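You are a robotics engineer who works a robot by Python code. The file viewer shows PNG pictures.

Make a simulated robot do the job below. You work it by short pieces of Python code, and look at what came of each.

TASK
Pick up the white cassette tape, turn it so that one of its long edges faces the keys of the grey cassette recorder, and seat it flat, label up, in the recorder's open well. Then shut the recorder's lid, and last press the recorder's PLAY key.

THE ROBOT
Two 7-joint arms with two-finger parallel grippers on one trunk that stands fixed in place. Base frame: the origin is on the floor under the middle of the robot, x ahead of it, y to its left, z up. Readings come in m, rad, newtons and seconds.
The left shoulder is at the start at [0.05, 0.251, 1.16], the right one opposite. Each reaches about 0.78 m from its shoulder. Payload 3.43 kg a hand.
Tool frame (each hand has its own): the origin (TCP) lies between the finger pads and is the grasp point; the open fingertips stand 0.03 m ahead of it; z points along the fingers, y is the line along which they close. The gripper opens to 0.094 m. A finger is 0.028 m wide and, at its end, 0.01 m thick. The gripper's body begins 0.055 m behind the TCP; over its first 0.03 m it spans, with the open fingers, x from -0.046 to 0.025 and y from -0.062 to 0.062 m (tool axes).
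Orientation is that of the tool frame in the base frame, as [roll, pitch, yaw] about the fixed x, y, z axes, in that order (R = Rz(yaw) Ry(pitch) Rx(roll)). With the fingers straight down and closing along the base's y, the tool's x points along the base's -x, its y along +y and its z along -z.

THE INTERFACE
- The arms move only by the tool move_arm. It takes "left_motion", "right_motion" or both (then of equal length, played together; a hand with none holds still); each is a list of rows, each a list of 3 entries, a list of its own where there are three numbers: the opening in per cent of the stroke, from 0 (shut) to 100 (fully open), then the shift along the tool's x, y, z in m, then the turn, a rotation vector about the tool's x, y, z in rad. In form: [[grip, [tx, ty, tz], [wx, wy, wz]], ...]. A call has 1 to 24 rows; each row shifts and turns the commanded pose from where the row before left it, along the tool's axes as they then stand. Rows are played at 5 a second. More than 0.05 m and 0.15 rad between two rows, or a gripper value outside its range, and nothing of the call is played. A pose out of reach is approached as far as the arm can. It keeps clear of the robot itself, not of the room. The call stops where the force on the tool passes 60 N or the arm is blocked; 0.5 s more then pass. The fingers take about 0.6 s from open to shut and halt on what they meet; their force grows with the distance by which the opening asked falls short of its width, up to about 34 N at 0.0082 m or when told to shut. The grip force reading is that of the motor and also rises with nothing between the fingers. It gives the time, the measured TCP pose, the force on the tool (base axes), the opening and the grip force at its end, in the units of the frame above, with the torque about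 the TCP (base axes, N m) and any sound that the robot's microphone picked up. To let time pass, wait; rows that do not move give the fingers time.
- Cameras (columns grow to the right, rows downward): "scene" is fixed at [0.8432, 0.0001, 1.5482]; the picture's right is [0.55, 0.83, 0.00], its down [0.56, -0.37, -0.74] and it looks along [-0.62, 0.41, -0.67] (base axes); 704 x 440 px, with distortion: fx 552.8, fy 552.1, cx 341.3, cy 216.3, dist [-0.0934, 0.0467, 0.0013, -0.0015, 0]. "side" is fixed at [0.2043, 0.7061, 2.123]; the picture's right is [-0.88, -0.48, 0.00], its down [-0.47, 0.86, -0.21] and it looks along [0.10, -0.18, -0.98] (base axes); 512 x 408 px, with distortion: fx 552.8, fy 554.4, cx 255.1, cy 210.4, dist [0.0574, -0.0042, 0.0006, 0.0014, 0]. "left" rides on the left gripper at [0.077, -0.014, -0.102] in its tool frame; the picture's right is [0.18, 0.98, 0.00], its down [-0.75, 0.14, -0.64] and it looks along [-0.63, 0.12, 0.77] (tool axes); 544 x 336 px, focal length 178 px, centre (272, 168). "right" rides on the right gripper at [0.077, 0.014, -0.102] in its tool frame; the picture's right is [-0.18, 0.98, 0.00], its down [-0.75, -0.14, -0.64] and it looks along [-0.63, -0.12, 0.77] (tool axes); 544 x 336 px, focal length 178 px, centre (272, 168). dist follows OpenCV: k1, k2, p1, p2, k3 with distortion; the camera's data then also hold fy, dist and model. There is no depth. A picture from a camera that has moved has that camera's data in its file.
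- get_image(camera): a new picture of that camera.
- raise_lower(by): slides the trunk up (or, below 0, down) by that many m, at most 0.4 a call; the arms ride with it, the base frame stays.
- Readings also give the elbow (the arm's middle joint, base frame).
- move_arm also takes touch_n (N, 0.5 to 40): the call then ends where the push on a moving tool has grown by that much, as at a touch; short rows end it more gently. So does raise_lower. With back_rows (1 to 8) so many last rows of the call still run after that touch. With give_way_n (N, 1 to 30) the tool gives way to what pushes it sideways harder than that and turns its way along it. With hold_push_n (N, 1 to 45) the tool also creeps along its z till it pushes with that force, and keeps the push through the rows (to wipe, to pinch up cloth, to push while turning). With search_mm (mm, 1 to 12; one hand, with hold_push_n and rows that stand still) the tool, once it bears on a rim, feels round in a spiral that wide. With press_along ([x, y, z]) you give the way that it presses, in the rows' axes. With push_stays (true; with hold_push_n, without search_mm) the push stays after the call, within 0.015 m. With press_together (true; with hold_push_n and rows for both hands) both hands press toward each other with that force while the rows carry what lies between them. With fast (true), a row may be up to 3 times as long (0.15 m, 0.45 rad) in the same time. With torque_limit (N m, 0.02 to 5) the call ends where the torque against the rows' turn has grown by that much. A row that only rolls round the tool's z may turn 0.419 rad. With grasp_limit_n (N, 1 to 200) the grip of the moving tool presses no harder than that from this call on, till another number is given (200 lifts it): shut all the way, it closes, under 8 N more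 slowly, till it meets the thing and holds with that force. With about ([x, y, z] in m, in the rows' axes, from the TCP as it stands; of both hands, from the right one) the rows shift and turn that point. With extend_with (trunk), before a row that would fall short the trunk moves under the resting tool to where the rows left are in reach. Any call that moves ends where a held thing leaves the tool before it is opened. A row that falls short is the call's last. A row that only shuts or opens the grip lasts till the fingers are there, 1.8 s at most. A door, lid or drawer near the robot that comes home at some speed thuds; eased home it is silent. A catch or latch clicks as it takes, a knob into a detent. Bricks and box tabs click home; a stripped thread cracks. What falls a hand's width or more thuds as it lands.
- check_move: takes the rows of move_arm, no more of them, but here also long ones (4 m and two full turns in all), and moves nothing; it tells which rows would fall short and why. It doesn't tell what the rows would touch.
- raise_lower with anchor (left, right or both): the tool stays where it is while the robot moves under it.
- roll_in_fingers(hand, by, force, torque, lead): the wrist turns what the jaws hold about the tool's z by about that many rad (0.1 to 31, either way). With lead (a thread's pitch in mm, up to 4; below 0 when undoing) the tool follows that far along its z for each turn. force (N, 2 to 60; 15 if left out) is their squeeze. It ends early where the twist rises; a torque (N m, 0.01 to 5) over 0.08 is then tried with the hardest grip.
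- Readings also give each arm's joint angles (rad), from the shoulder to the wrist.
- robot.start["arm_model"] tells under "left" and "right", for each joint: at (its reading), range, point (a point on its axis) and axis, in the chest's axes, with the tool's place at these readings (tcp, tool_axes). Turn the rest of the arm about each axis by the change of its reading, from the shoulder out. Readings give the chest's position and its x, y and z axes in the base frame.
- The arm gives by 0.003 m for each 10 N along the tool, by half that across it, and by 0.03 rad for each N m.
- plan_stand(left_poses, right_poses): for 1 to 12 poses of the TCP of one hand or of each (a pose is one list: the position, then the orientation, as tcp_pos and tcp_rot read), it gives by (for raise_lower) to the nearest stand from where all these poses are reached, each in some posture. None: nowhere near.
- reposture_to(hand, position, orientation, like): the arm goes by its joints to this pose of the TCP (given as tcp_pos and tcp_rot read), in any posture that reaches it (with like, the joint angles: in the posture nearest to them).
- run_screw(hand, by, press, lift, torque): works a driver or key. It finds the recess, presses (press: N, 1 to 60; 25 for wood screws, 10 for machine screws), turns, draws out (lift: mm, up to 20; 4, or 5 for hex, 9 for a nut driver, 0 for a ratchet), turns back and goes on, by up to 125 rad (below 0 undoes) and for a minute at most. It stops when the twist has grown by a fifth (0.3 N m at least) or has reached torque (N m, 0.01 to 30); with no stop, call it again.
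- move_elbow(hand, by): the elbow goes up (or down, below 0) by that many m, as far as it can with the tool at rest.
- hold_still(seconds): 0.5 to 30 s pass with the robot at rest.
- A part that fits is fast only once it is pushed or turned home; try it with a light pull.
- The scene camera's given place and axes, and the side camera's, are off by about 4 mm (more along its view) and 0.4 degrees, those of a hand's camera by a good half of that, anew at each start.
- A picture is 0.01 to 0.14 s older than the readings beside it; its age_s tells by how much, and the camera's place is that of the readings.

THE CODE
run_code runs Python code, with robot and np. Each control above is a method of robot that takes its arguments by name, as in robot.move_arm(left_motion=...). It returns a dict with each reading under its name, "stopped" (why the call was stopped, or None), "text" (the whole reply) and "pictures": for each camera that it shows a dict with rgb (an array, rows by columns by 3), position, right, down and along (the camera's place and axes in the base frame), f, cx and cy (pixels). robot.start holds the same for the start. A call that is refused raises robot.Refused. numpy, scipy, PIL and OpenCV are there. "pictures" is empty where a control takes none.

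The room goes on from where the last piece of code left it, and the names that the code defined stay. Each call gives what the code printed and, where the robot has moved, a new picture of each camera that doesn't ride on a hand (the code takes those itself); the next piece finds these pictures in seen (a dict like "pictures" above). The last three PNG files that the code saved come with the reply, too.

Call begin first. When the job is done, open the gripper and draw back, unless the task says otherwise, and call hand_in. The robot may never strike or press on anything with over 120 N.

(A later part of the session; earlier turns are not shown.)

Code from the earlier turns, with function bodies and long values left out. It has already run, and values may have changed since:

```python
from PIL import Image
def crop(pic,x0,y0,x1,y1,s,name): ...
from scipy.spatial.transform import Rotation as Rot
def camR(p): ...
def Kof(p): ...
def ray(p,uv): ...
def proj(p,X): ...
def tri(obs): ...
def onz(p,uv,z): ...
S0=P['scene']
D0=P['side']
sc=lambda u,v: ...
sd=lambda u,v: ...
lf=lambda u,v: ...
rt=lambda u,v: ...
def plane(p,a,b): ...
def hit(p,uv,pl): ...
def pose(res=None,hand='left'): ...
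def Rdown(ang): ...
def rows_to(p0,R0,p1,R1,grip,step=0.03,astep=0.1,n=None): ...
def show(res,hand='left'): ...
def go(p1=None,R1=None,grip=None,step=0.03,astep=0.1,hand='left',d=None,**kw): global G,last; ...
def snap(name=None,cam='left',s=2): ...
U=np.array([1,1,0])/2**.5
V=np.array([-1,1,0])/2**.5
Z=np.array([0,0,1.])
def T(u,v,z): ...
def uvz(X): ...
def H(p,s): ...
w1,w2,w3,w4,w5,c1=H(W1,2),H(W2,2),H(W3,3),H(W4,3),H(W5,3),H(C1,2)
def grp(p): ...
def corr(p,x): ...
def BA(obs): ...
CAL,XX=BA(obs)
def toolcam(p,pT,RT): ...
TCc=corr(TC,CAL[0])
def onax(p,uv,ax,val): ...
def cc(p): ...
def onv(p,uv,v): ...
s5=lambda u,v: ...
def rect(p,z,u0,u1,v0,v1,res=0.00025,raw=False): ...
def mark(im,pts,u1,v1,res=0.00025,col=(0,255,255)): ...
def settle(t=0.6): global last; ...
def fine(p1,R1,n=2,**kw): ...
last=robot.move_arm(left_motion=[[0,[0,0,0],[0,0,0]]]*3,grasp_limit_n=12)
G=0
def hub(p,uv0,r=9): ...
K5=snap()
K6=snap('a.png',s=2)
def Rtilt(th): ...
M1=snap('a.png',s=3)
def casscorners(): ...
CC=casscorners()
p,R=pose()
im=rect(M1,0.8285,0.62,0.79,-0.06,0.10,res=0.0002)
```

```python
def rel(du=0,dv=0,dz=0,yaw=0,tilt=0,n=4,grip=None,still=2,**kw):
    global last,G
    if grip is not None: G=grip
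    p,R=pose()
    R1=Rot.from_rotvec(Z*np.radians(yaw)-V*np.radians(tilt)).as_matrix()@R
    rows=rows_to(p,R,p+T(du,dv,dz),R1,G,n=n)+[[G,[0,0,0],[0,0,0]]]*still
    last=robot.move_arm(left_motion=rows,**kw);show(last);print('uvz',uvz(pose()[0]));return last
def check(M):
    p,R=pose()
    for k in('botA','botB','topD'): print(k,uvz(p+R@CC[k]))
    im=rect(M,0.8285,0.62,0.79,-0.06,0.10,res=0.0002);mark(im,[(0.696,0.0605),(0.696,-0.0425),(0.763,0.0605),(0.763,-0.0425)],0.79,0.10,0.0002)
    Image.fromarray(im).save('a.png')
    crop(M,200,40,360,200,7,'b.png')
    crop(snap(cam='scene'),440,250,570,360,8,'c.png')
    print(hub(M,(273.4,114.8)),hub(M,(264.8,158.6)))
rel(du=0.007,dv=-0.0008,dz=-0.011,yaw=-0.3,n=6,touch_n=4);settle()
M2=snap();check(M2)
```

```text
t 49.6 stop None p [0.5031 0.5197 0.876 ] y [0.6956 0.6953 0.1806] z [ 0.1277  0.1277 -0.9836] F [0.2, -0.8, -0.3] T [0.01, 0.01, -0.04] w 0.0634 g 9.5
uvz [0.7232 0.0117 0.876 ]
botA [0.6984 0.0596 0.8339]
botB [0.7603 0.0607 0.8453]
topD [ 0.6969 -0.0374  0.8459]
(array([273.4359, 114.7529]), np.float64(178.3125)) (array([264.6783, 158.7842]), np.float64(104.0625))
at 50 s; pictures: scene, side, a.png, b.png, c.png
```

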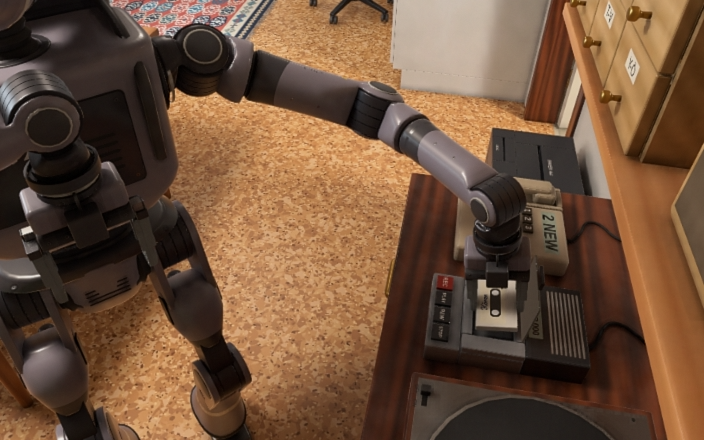

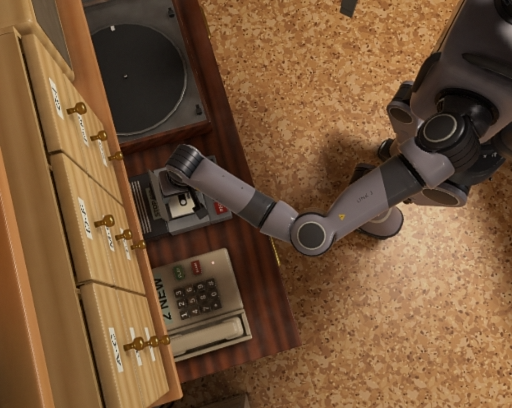

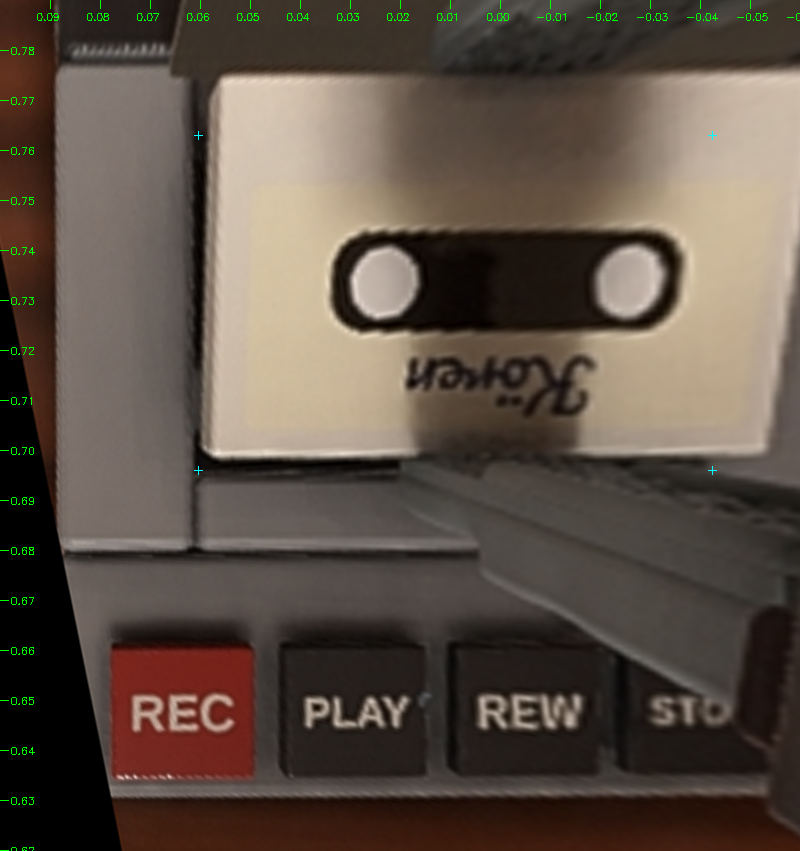

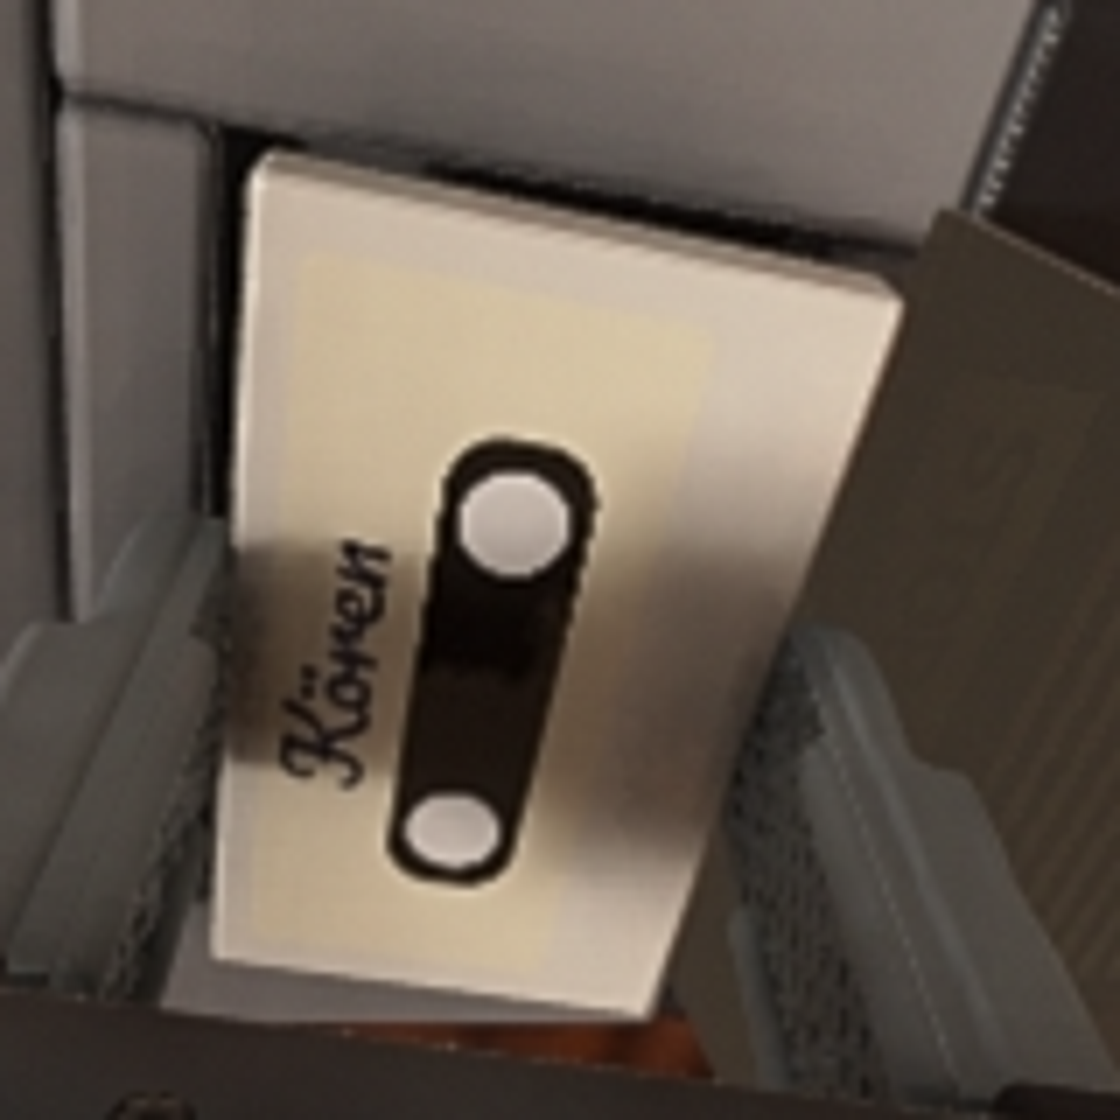

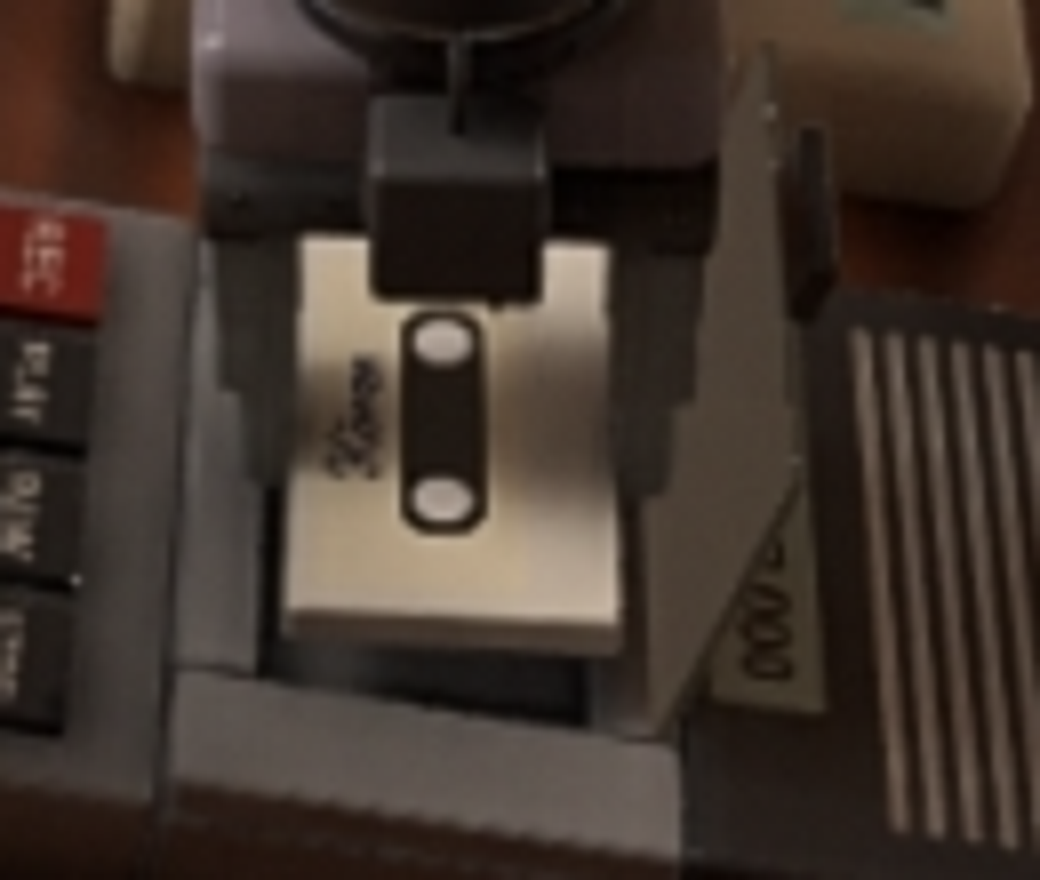

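```python
rel(du=-0.0007,dv=-0.0005,dz=-0.002,yaw=-0.2,n=2,touch_n=4)
rel(dz=-0.012,n=14,still=0,touch_n=2.5);settle();show(last)
M3=snap();check(M3)
```

```text
t 51.2 stop None p [0.5031 0.5191 0.8741] y [0.7012 0.6898 0.1806] z [ 0.1287  0.1267 -0.9836] F [-0.2, -0.2, -0.2] T [0.0, 0.02, -0.02] w 0.0634 g 9.9
uvz [0.7228 0.0113 0.8741]
t 54.4 stop stopped in row 14 (left hand): the force on the tool changed by as much as was asked; the commanded pose now lies on the row's line, as far along as the tool got p [0.5025 0.5185 0.867 ] y [0.7013 0.6899 0.1796] z [ 0.128   0.126  -0.9837] F [0.6, -0.4, 0.5] T [0.02, 0.04, -0.01] w 0.0634 g 9.8
uvz [0.722  0.0113 0.867 ]
t 55.0 stop None p [0.5025 0.5185 0.867 ] y [0.7012 0.6898 0.1806] z [ 0.1287  0.1267 -0.9836] F [-0.4, 0.4, 1.5] T [0.0, 0.01, -0.01] w 0.0634 g 9.7
botA [0.6975 0.0593 0.8248]
botB [0.7595 0.0599 0.8362]
topD [ 0.6953 -0.0377  0.8368]
(array([273.4353, 114.7371]), np.float64(178.375)) (array([264.6792, 158.7448]), np.float64(105.0))
at 55 s; pictures: scene, side, a.png, b.png, c.png
```

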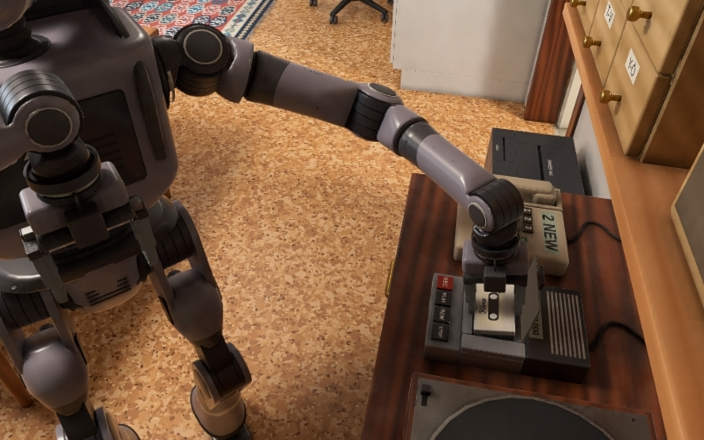

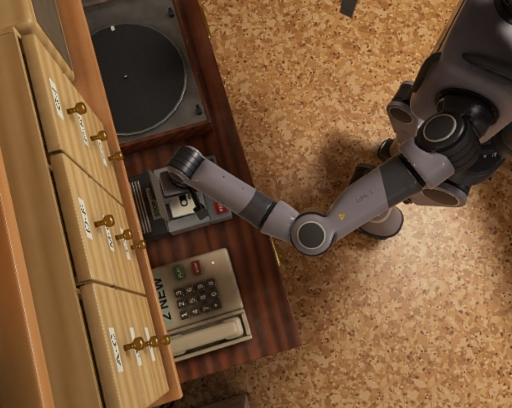

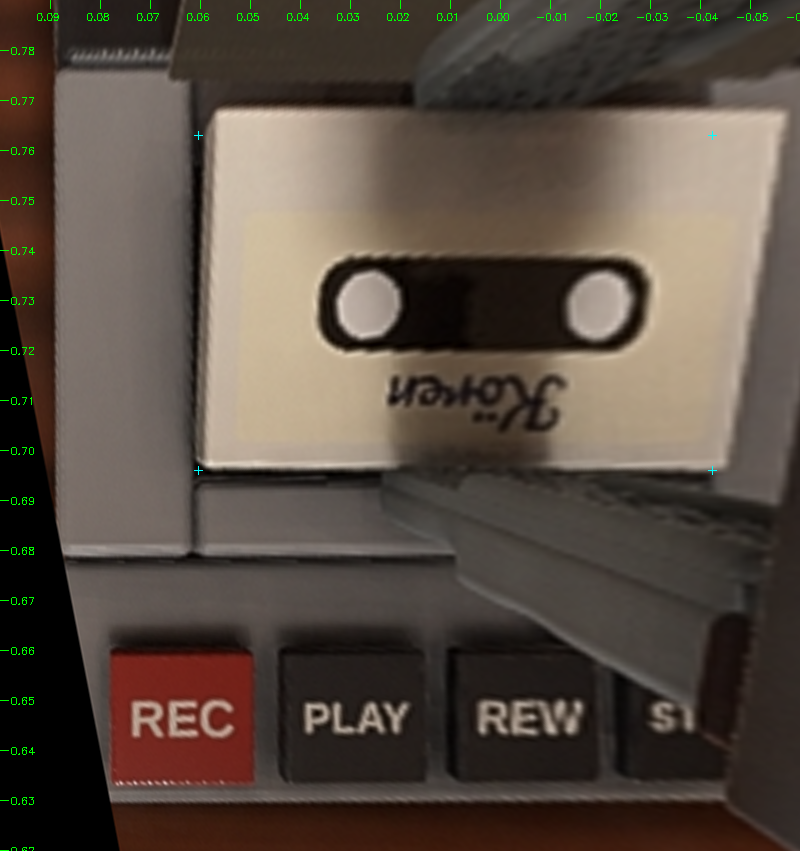

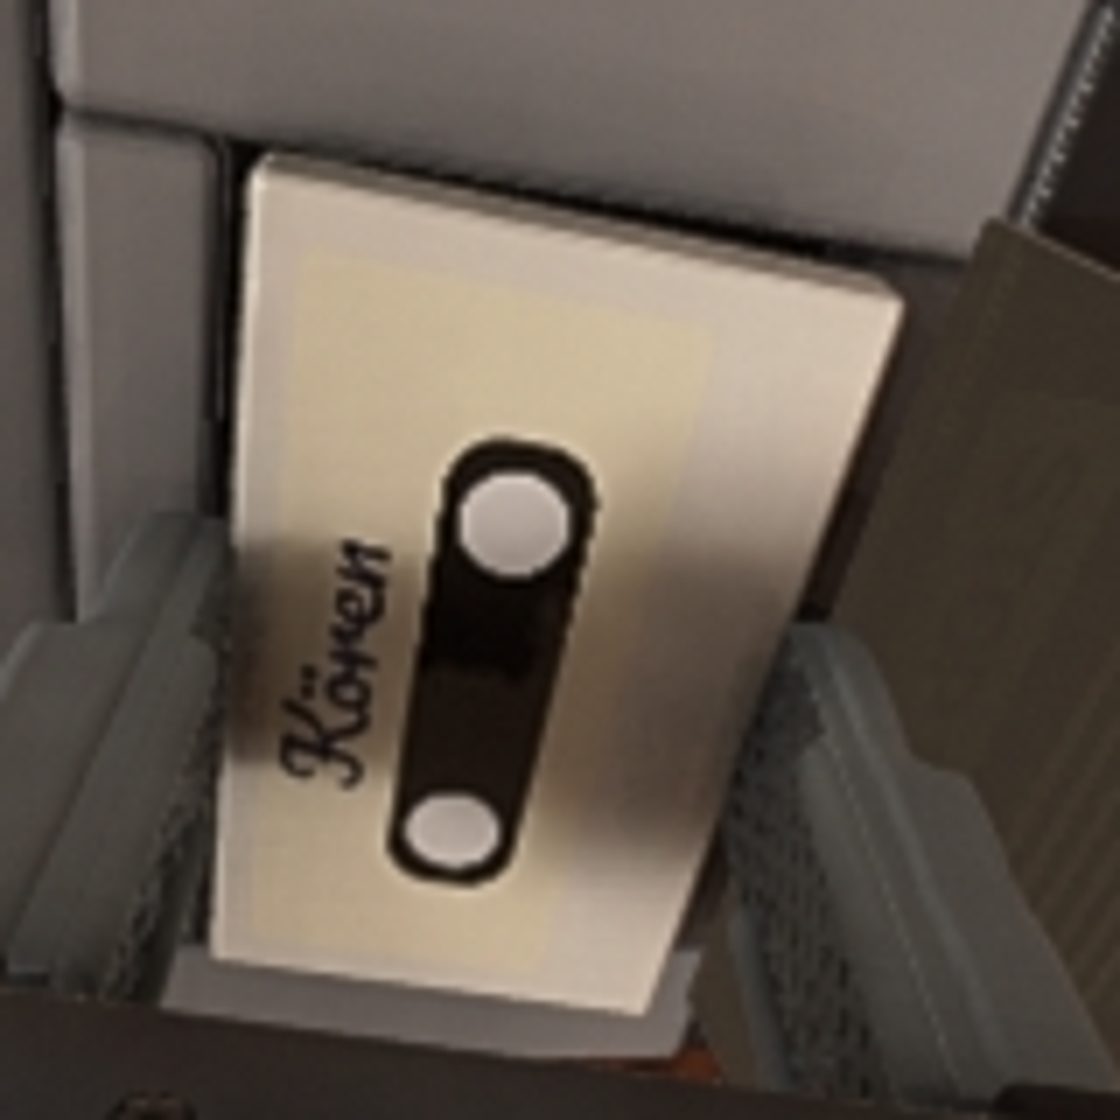

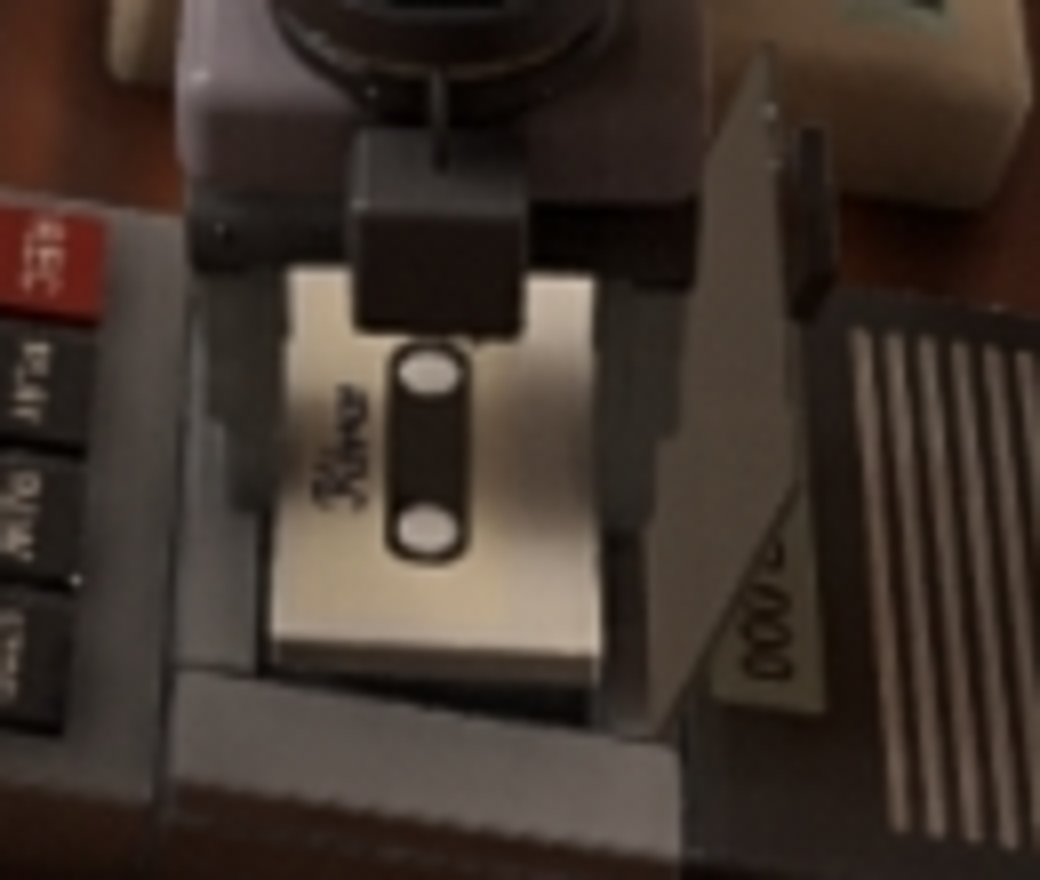

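```python
p,R=pose()
piv=p+R@np.array([0,-0.038,0.03])
Q=Rot.from_rotvec(V*np.radians(4.2)).as_matrix()
p1=piv+Q@(p-piv)
print(uvz(p1-p),(Q@R)[:,1])
d=uvz(p1-p)
rel(du=d[0]-0.0003,dv=0,dz=d[2]+0.0003,tilt=-4.2,n=8,touch_n=4);settle();show(last)
M4=snap();check(M4)
```

```text
[ 0.0026  0.     -0.0024] [0.7086 0.6972 0.1081]
t 57.2 stop None p [0.5042 0.5196 0.8646] y [0.7079 0.6979 0.1084] z [ 0.0779  0.0754 -0.9941] F [-0.1, 0.5, -0.3] T [0.04, 0.01, 0.03] w 0.0634 g 10.4
uvz [0.7239 0.0109 0.8646]
t 57.8 stop None p [0.5041 0.5196 0.8644] y [0.7079 0.6979 0.1084] z [ 0.0779  0.0754 -0.9941] F [-0.3, -0.4, -1.2] T [0.01, -0.01, -0.03] w 0.0634 g 9.5
botA [0.6964 0.059  0.8241]
botB [0.759  0.0596 0.8309]
topD [ 0.6951 -0.0381  0.8362]
(array([273.4684, 114.7661]), np.float64(179.0)) (array([264.7128, 158.7254]), np.float64(105.0))
at 58 s; pictures: scene, side, a.png, b.png, c.png
```

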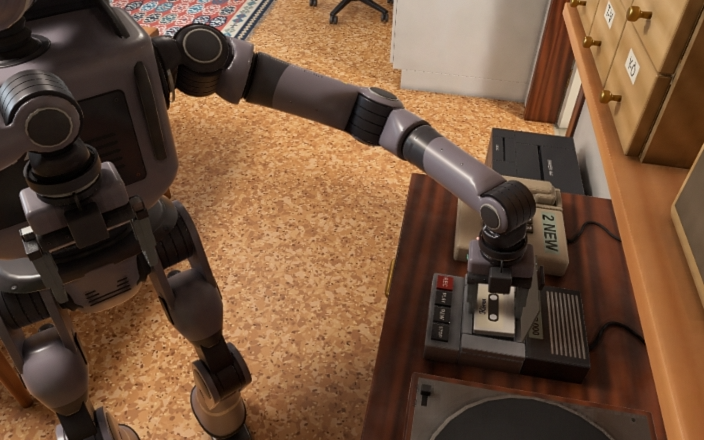

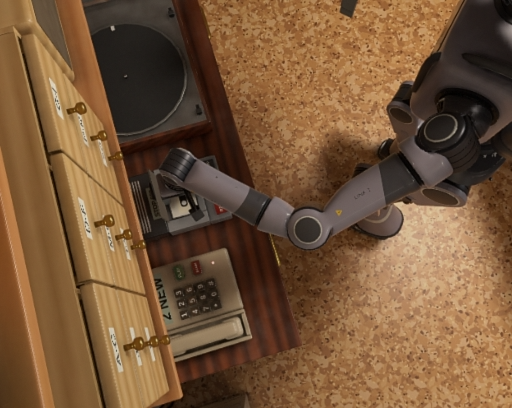

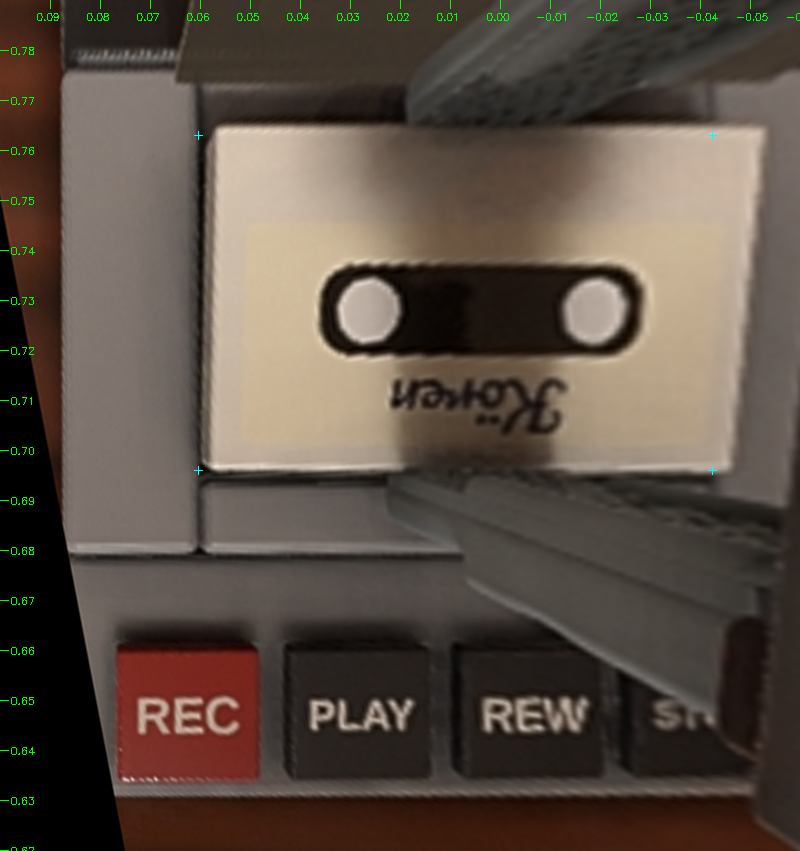

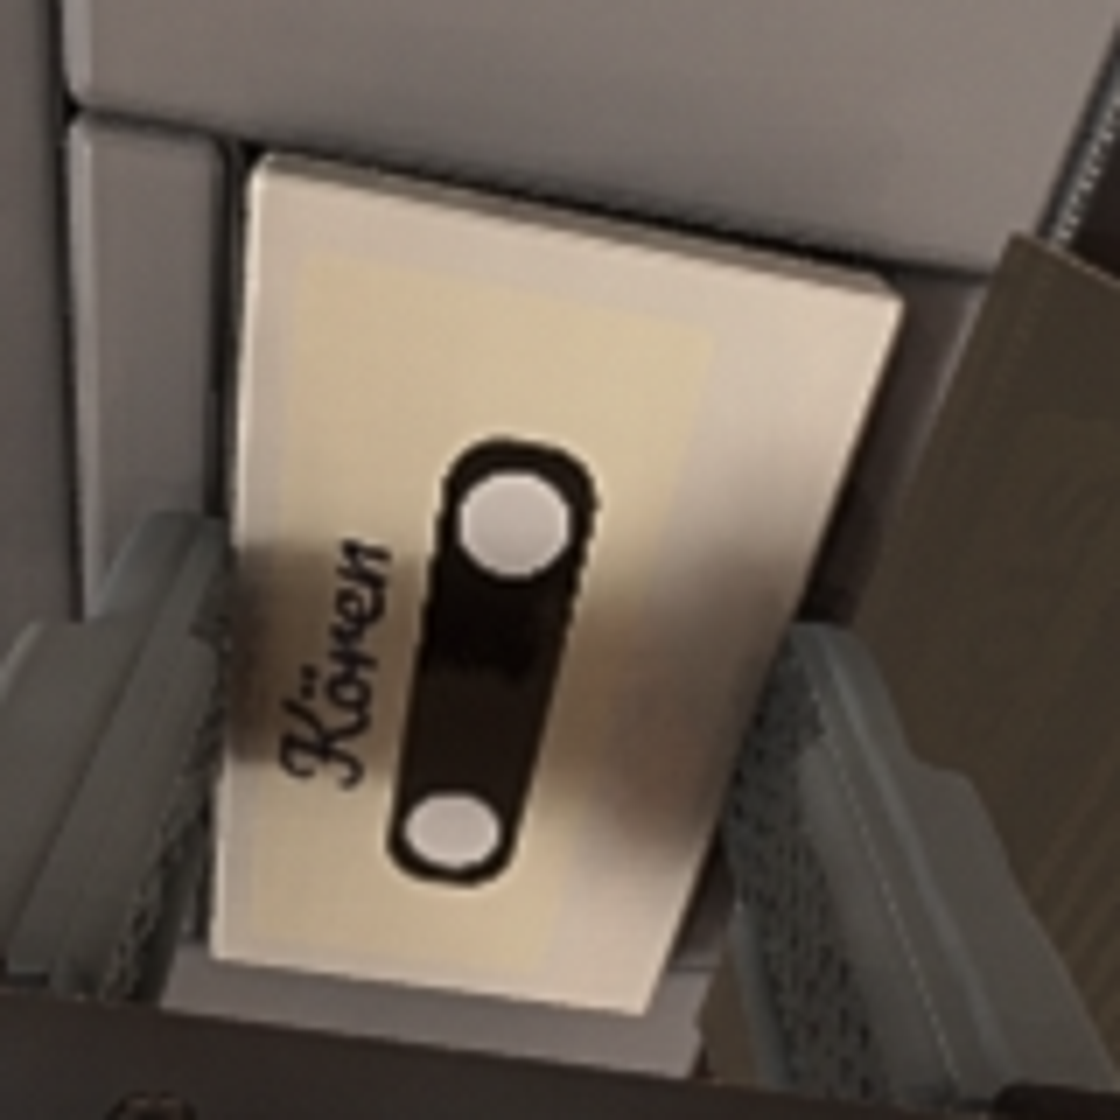

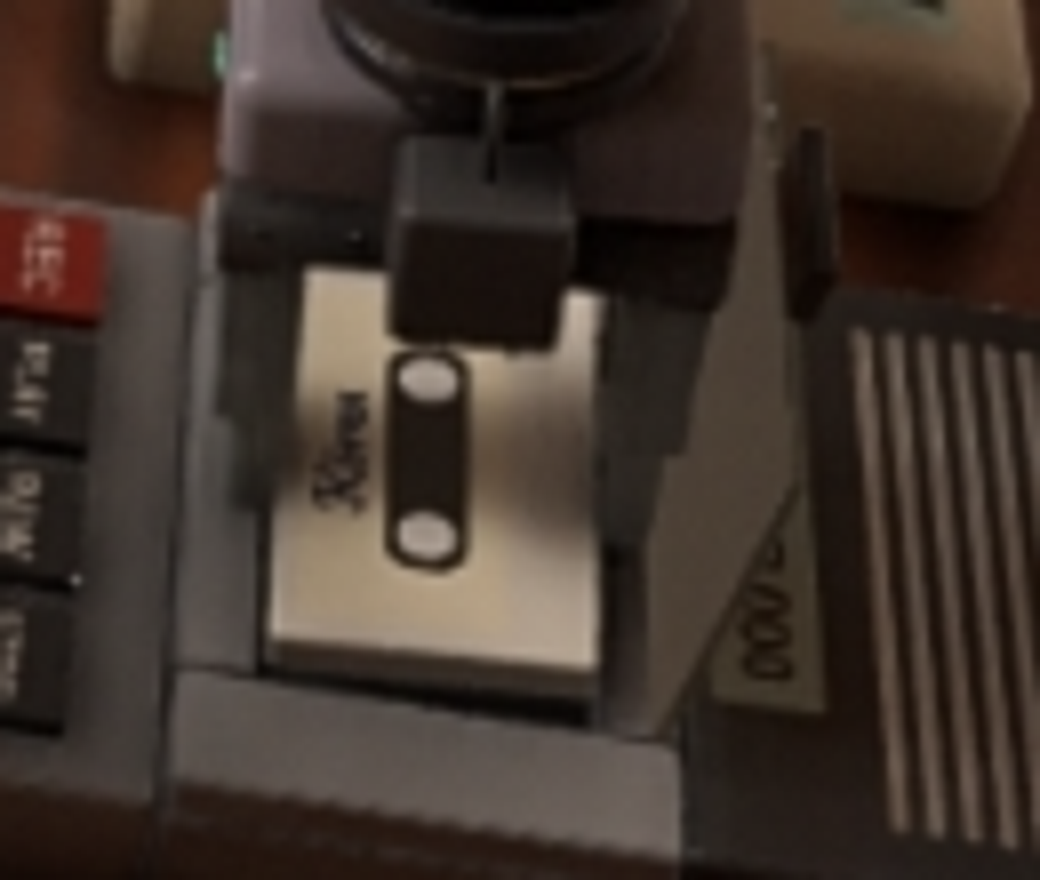

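```python
G=71.8
last=robot.move_arm(left_motion=[[G,[0,0,0],[0,0,0]]]*3);show(last);settle();show(last)
M5=snap()
crop(M5,200,40,360,200,7,'b.png')
crop(snap(cam='scene'),440,250,570,360,8,'c.png')
print(hub(M5,(272,112)),hub(M5,(264,154)))
```

```text
t 59.0 stop None p [0.5037 0.5193 0.8643] y [0.71   0.696  0.1074] z [ 0.0781  0.0737 -0.9942] F [-1.4, -2.2, 0.4] T [-0.05, 0.03, -0.01] w 0.067 g 0.1
t 59.6 stop None p [0.5038 0.5193 0.8644] y [0.7064 0.6996 0.1074] z [ 0.0784  0.0734 -0.9942] F [-2.1, -1.4, -0.6] T [-0.06, 0.05, -0.02] w 0.067 g 0.0
(array([273.6211, 108.368 ]), np.float64(158.25)) (array([265.2482, 150.6412]), np.float64(88.875))
at 60 s; pictures: scene, side, b.png, c.png
```

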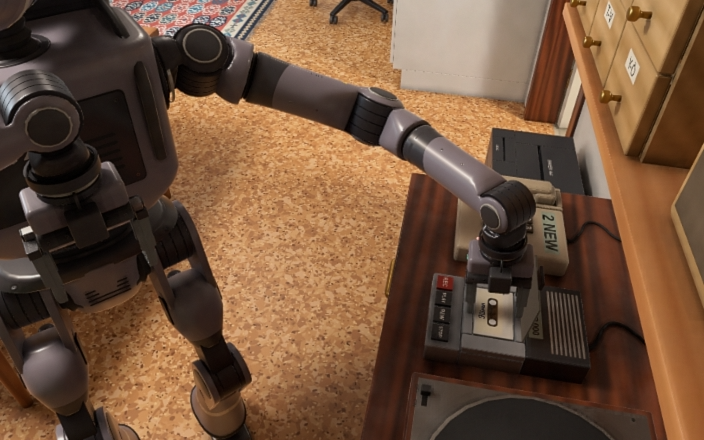

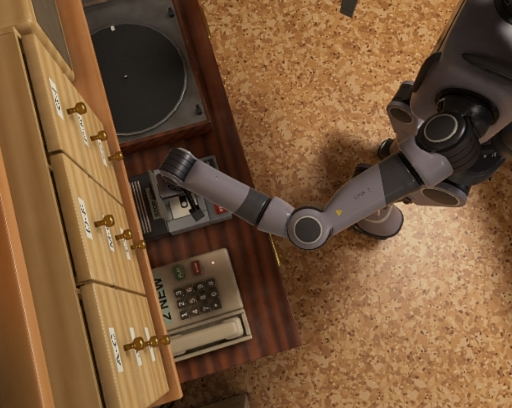

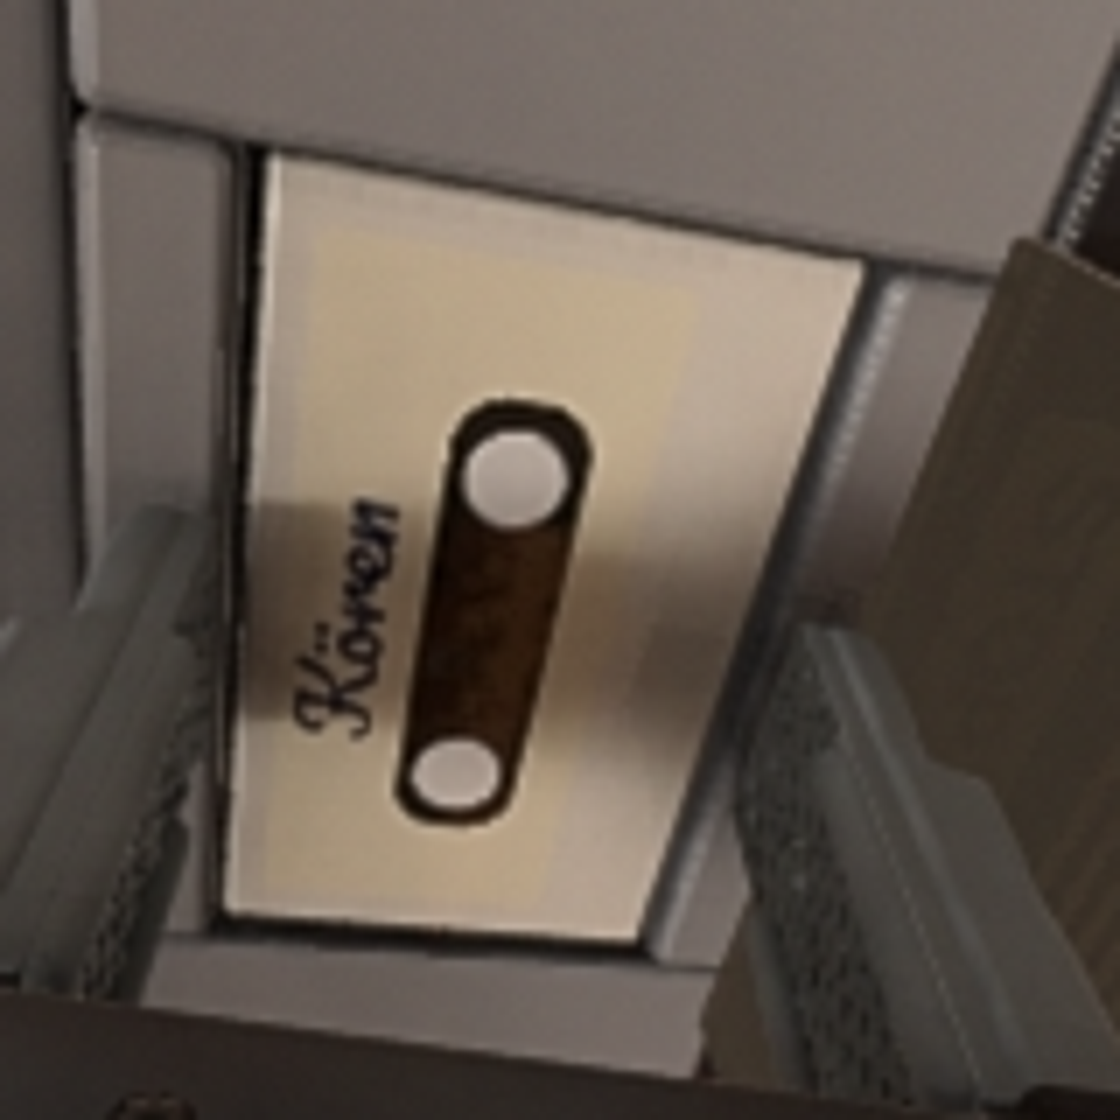

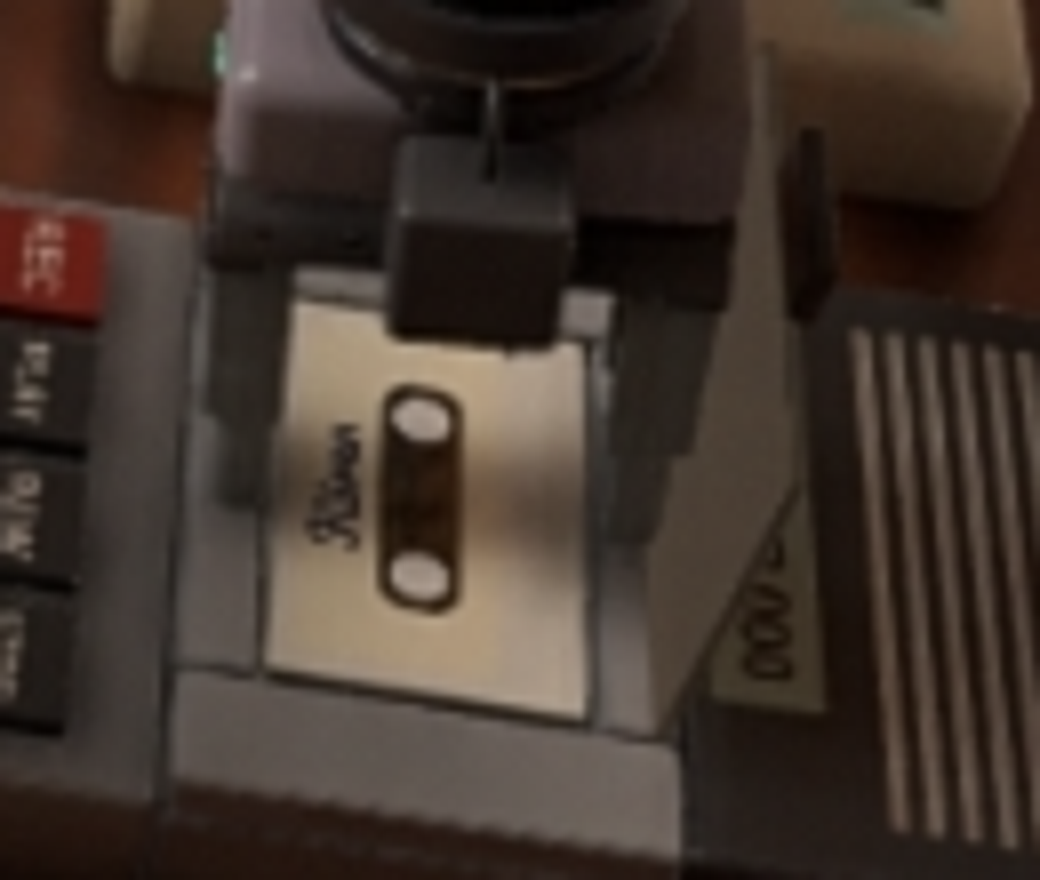

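```python
rel(du=-0.004,dz=0.004,n=3,still=0)
rel(du=-0.02,dz=0.045,n=5);settle()
M6=snap('a.png',s=3)
def tric(o): 
    X,e=tri([(cc(p),uv) for p,uv in o]);return uvz(X),np.abs(e).max(1)
m1=H(M1,3)
print('tab near outer',tric([w1(876,292),w2(937,214),w3(1201,428),m1(1204,563)]))
print('tab near inner',tric([w1(846,272),w2(888,195),w3(1156,397),m1(1147,513)]))
print('tab far outer',tric([w1(803,364),w2(833,328)]))
print('lid top L',tric([w2(1019,24),w3(1259,220),w4(1203,487),m1(1270,337)]))
pl=plane(cc(S0),(563,10),(665,435))
for uv in [(78,0),(135,190),(184,398)]: print('shelf',uvz(hit(cc(D0),uv,pl)))
print('knob',tric([(S0,np.array((606,97.))),(D0,np.array((118,156.)))]))
for uv in [(563,10),(610,200),(665,435)]:
    o,d=ray(cc(S0),np.array(uv,float));print([uvz(o+d*(u-o@U)/(d@U)) for u in (0.775,0.785,0.795)])
```

```text
t 60.6 stop None p [0.5028 0.5171 0.8698] y [0.7081 0.6979 0.1074] z [ 0.0765  0.0754 -0.9942] F [0.6, -0.9, 1.2] T [0.0, -0.04, 0.02] w 0.0675 g 0.1
uvz [0.7212 0.0101 0.8698]
t 62.1 stop None p [0.4867 0.5039 0.9122] y [0.7095 0.6965 0.1074] z [ 0.0766  0.0752 -0.9942] F [-0.6, 0.5, 0.0] T [-0.01, 0.0, -0.01] w 0.0675 g 0.0
uvz [0.7005 0.0122 0.9122]
tab near outer (array([0.7831, 0.0288, 0.9312]), array([1.7, 1.8, 0.8, 1. ]))
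tab near inner (array([0.7805, 0.0287, 0.9173]), array([1.5, 1.6, 0.3, 1.2]))
tab far outer (array([ 0.7652, -0.0006,  0.945 ]), array([0.3, 0.4]))
lid top L (array([0.7783, 0.0669, 0.9175]), array([0.3, 1.3, 1. , 1.1]))
shelf [ 0.7953 -0.3204  1.1686]
shelf [0.7773 0.0776 1.2013]
shelf [0.7857 0.4291 1.1829]
knob (array([0.7864, 0.0214, 1.2303]), array([0.1, 0.1]))
[array([0.775 , 0.3633, 1.2041]), array([0.785 , 0.4185, 1.1843]), array([0.795 , 0.4737, 1.1645])]
[array([ 0.775 , -0.141 ,  1.2041]), array([ 0.785 , -0.1149,  1.1844]), array([ 0.795 , -0.0888,  1.1646])]
[array([ 0.775 , -0.39  ,  1.2086]), array([ 0.785 , -0.3783,  1.189 ]), array([ 0.795 , -0.3665,  1.1695])]
at 63 s; pictures: scene, side, a.png
```

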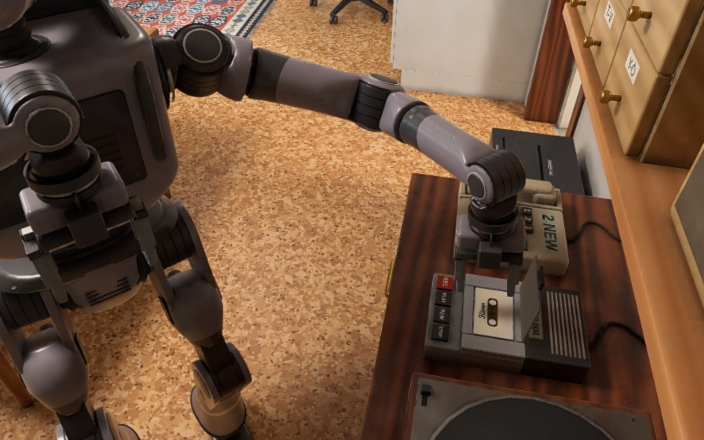

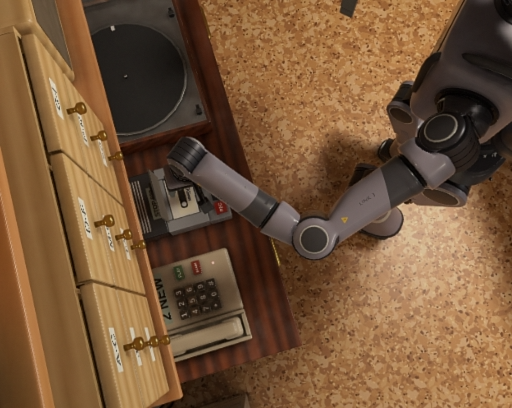

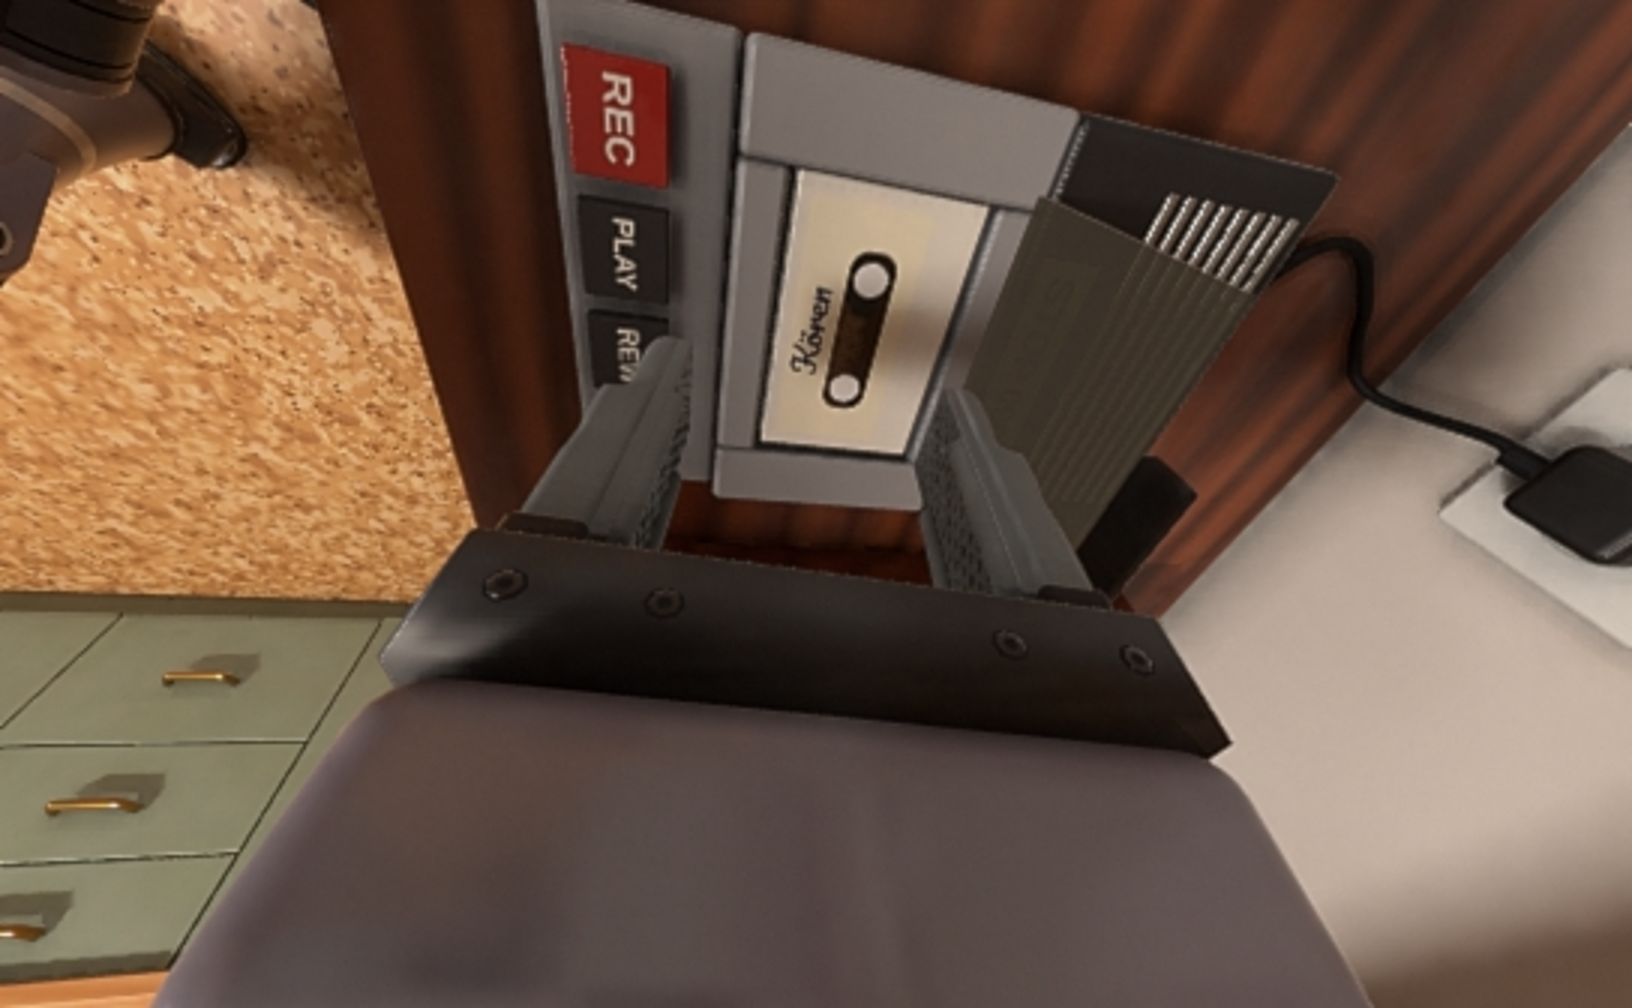

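```python
for M,a,b in [(M5,(273.6,108.4),(265.2,150.6)),(M6,(873/3,281/3),(845/3,387/3))]:
    ha,hb=hub(M,a)[0],hub(M,b)[0]
    for z in (0.826,0.830,0.834):
        A_,B_=onz(cc(M),ha,z),onz(cc(M),hb,z);print(z,uvz(A_),uvz(B_),np.linalg.norm(A_-B_))
R30=Rtilt(30);VL=0.010
def tcp_from_tip(u,z,R,v=VL): return T(u,v,z)-0.03*R[:,2]
go(tcp_from_tip(0.70,0.92,R30),R30,grip=53,step=0.015,astep=0.05)
go(tcp_from_tip(0.72,0.943,R30),R30,step=0.015)
go(tcp_from_tip(0.757,0.943,R30),R30,step=0.008,touch_n=5);settle();print(uvz(pose()[0]+0.03*pose()[1][:,2]))
N1=snap('a.png',s=2)
crop(snap(cam='scene'),420,130,660,380,4,'c.png')
```

```text
0.826 [0.7268 0.0311 0.826 ] [ 0.7267 -0.0108  0.826 ] 0.04186252791227817
0.83 [0.7261 0.0326 0.83  ] [ 0.726  -0.0081  0.83  ] 0.04065982881181291
0.834 [0.7253 0.0341 0.834 ] [ 0.7252 -0.0053  0.834 ] 0.03945712971134784
0.826 [0.7257 0.0316 0.826 ] [ 0.7255 -0.0103  0.826 ] 0.041864884983975455
0.83 [0.7246 0.0327 0.83  ] [ 0.7244 -0.0082  0.83  ] 0.040968081801132206
0.834 [0.7236 0.0339 0.834 ] [ 0.7234 -0.0062  0.834 ] 0.04007127861828903
t 65.7 stop None p [0.477  0.4908 0.9485] y [0.6121 0.614  0.4983] z [ 0.3542  0.3504 -0.867 ] F [0.1, 0.0, -0.5] T [-0.01, 0.01, 0.02] w 0.0497 g 0.0
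t 66.5 stop None p [0.4929 0.5054 0.9681] y [0.6146 0.6087 0.5017] z [ 0.35    0.3596 -0.865 ] F [0.6, -1.0, -0.1] T [0.02, 0.01, -0.01] w 0.0497 g 0.0
t 68.3 stop None p [0.518  0.531  0.9687] y [0.6099 0.6113 0.5043] z [ 0.3554  0.3579 -0.8635] F [-1.1, 0.2, 0.1] T [0.01, 0.0, -0.03] w 0.0497 g 0.0
[0.7565 0.009  0.943 ]
at 69 s; pictures: scene, side, a.png, c.png
```

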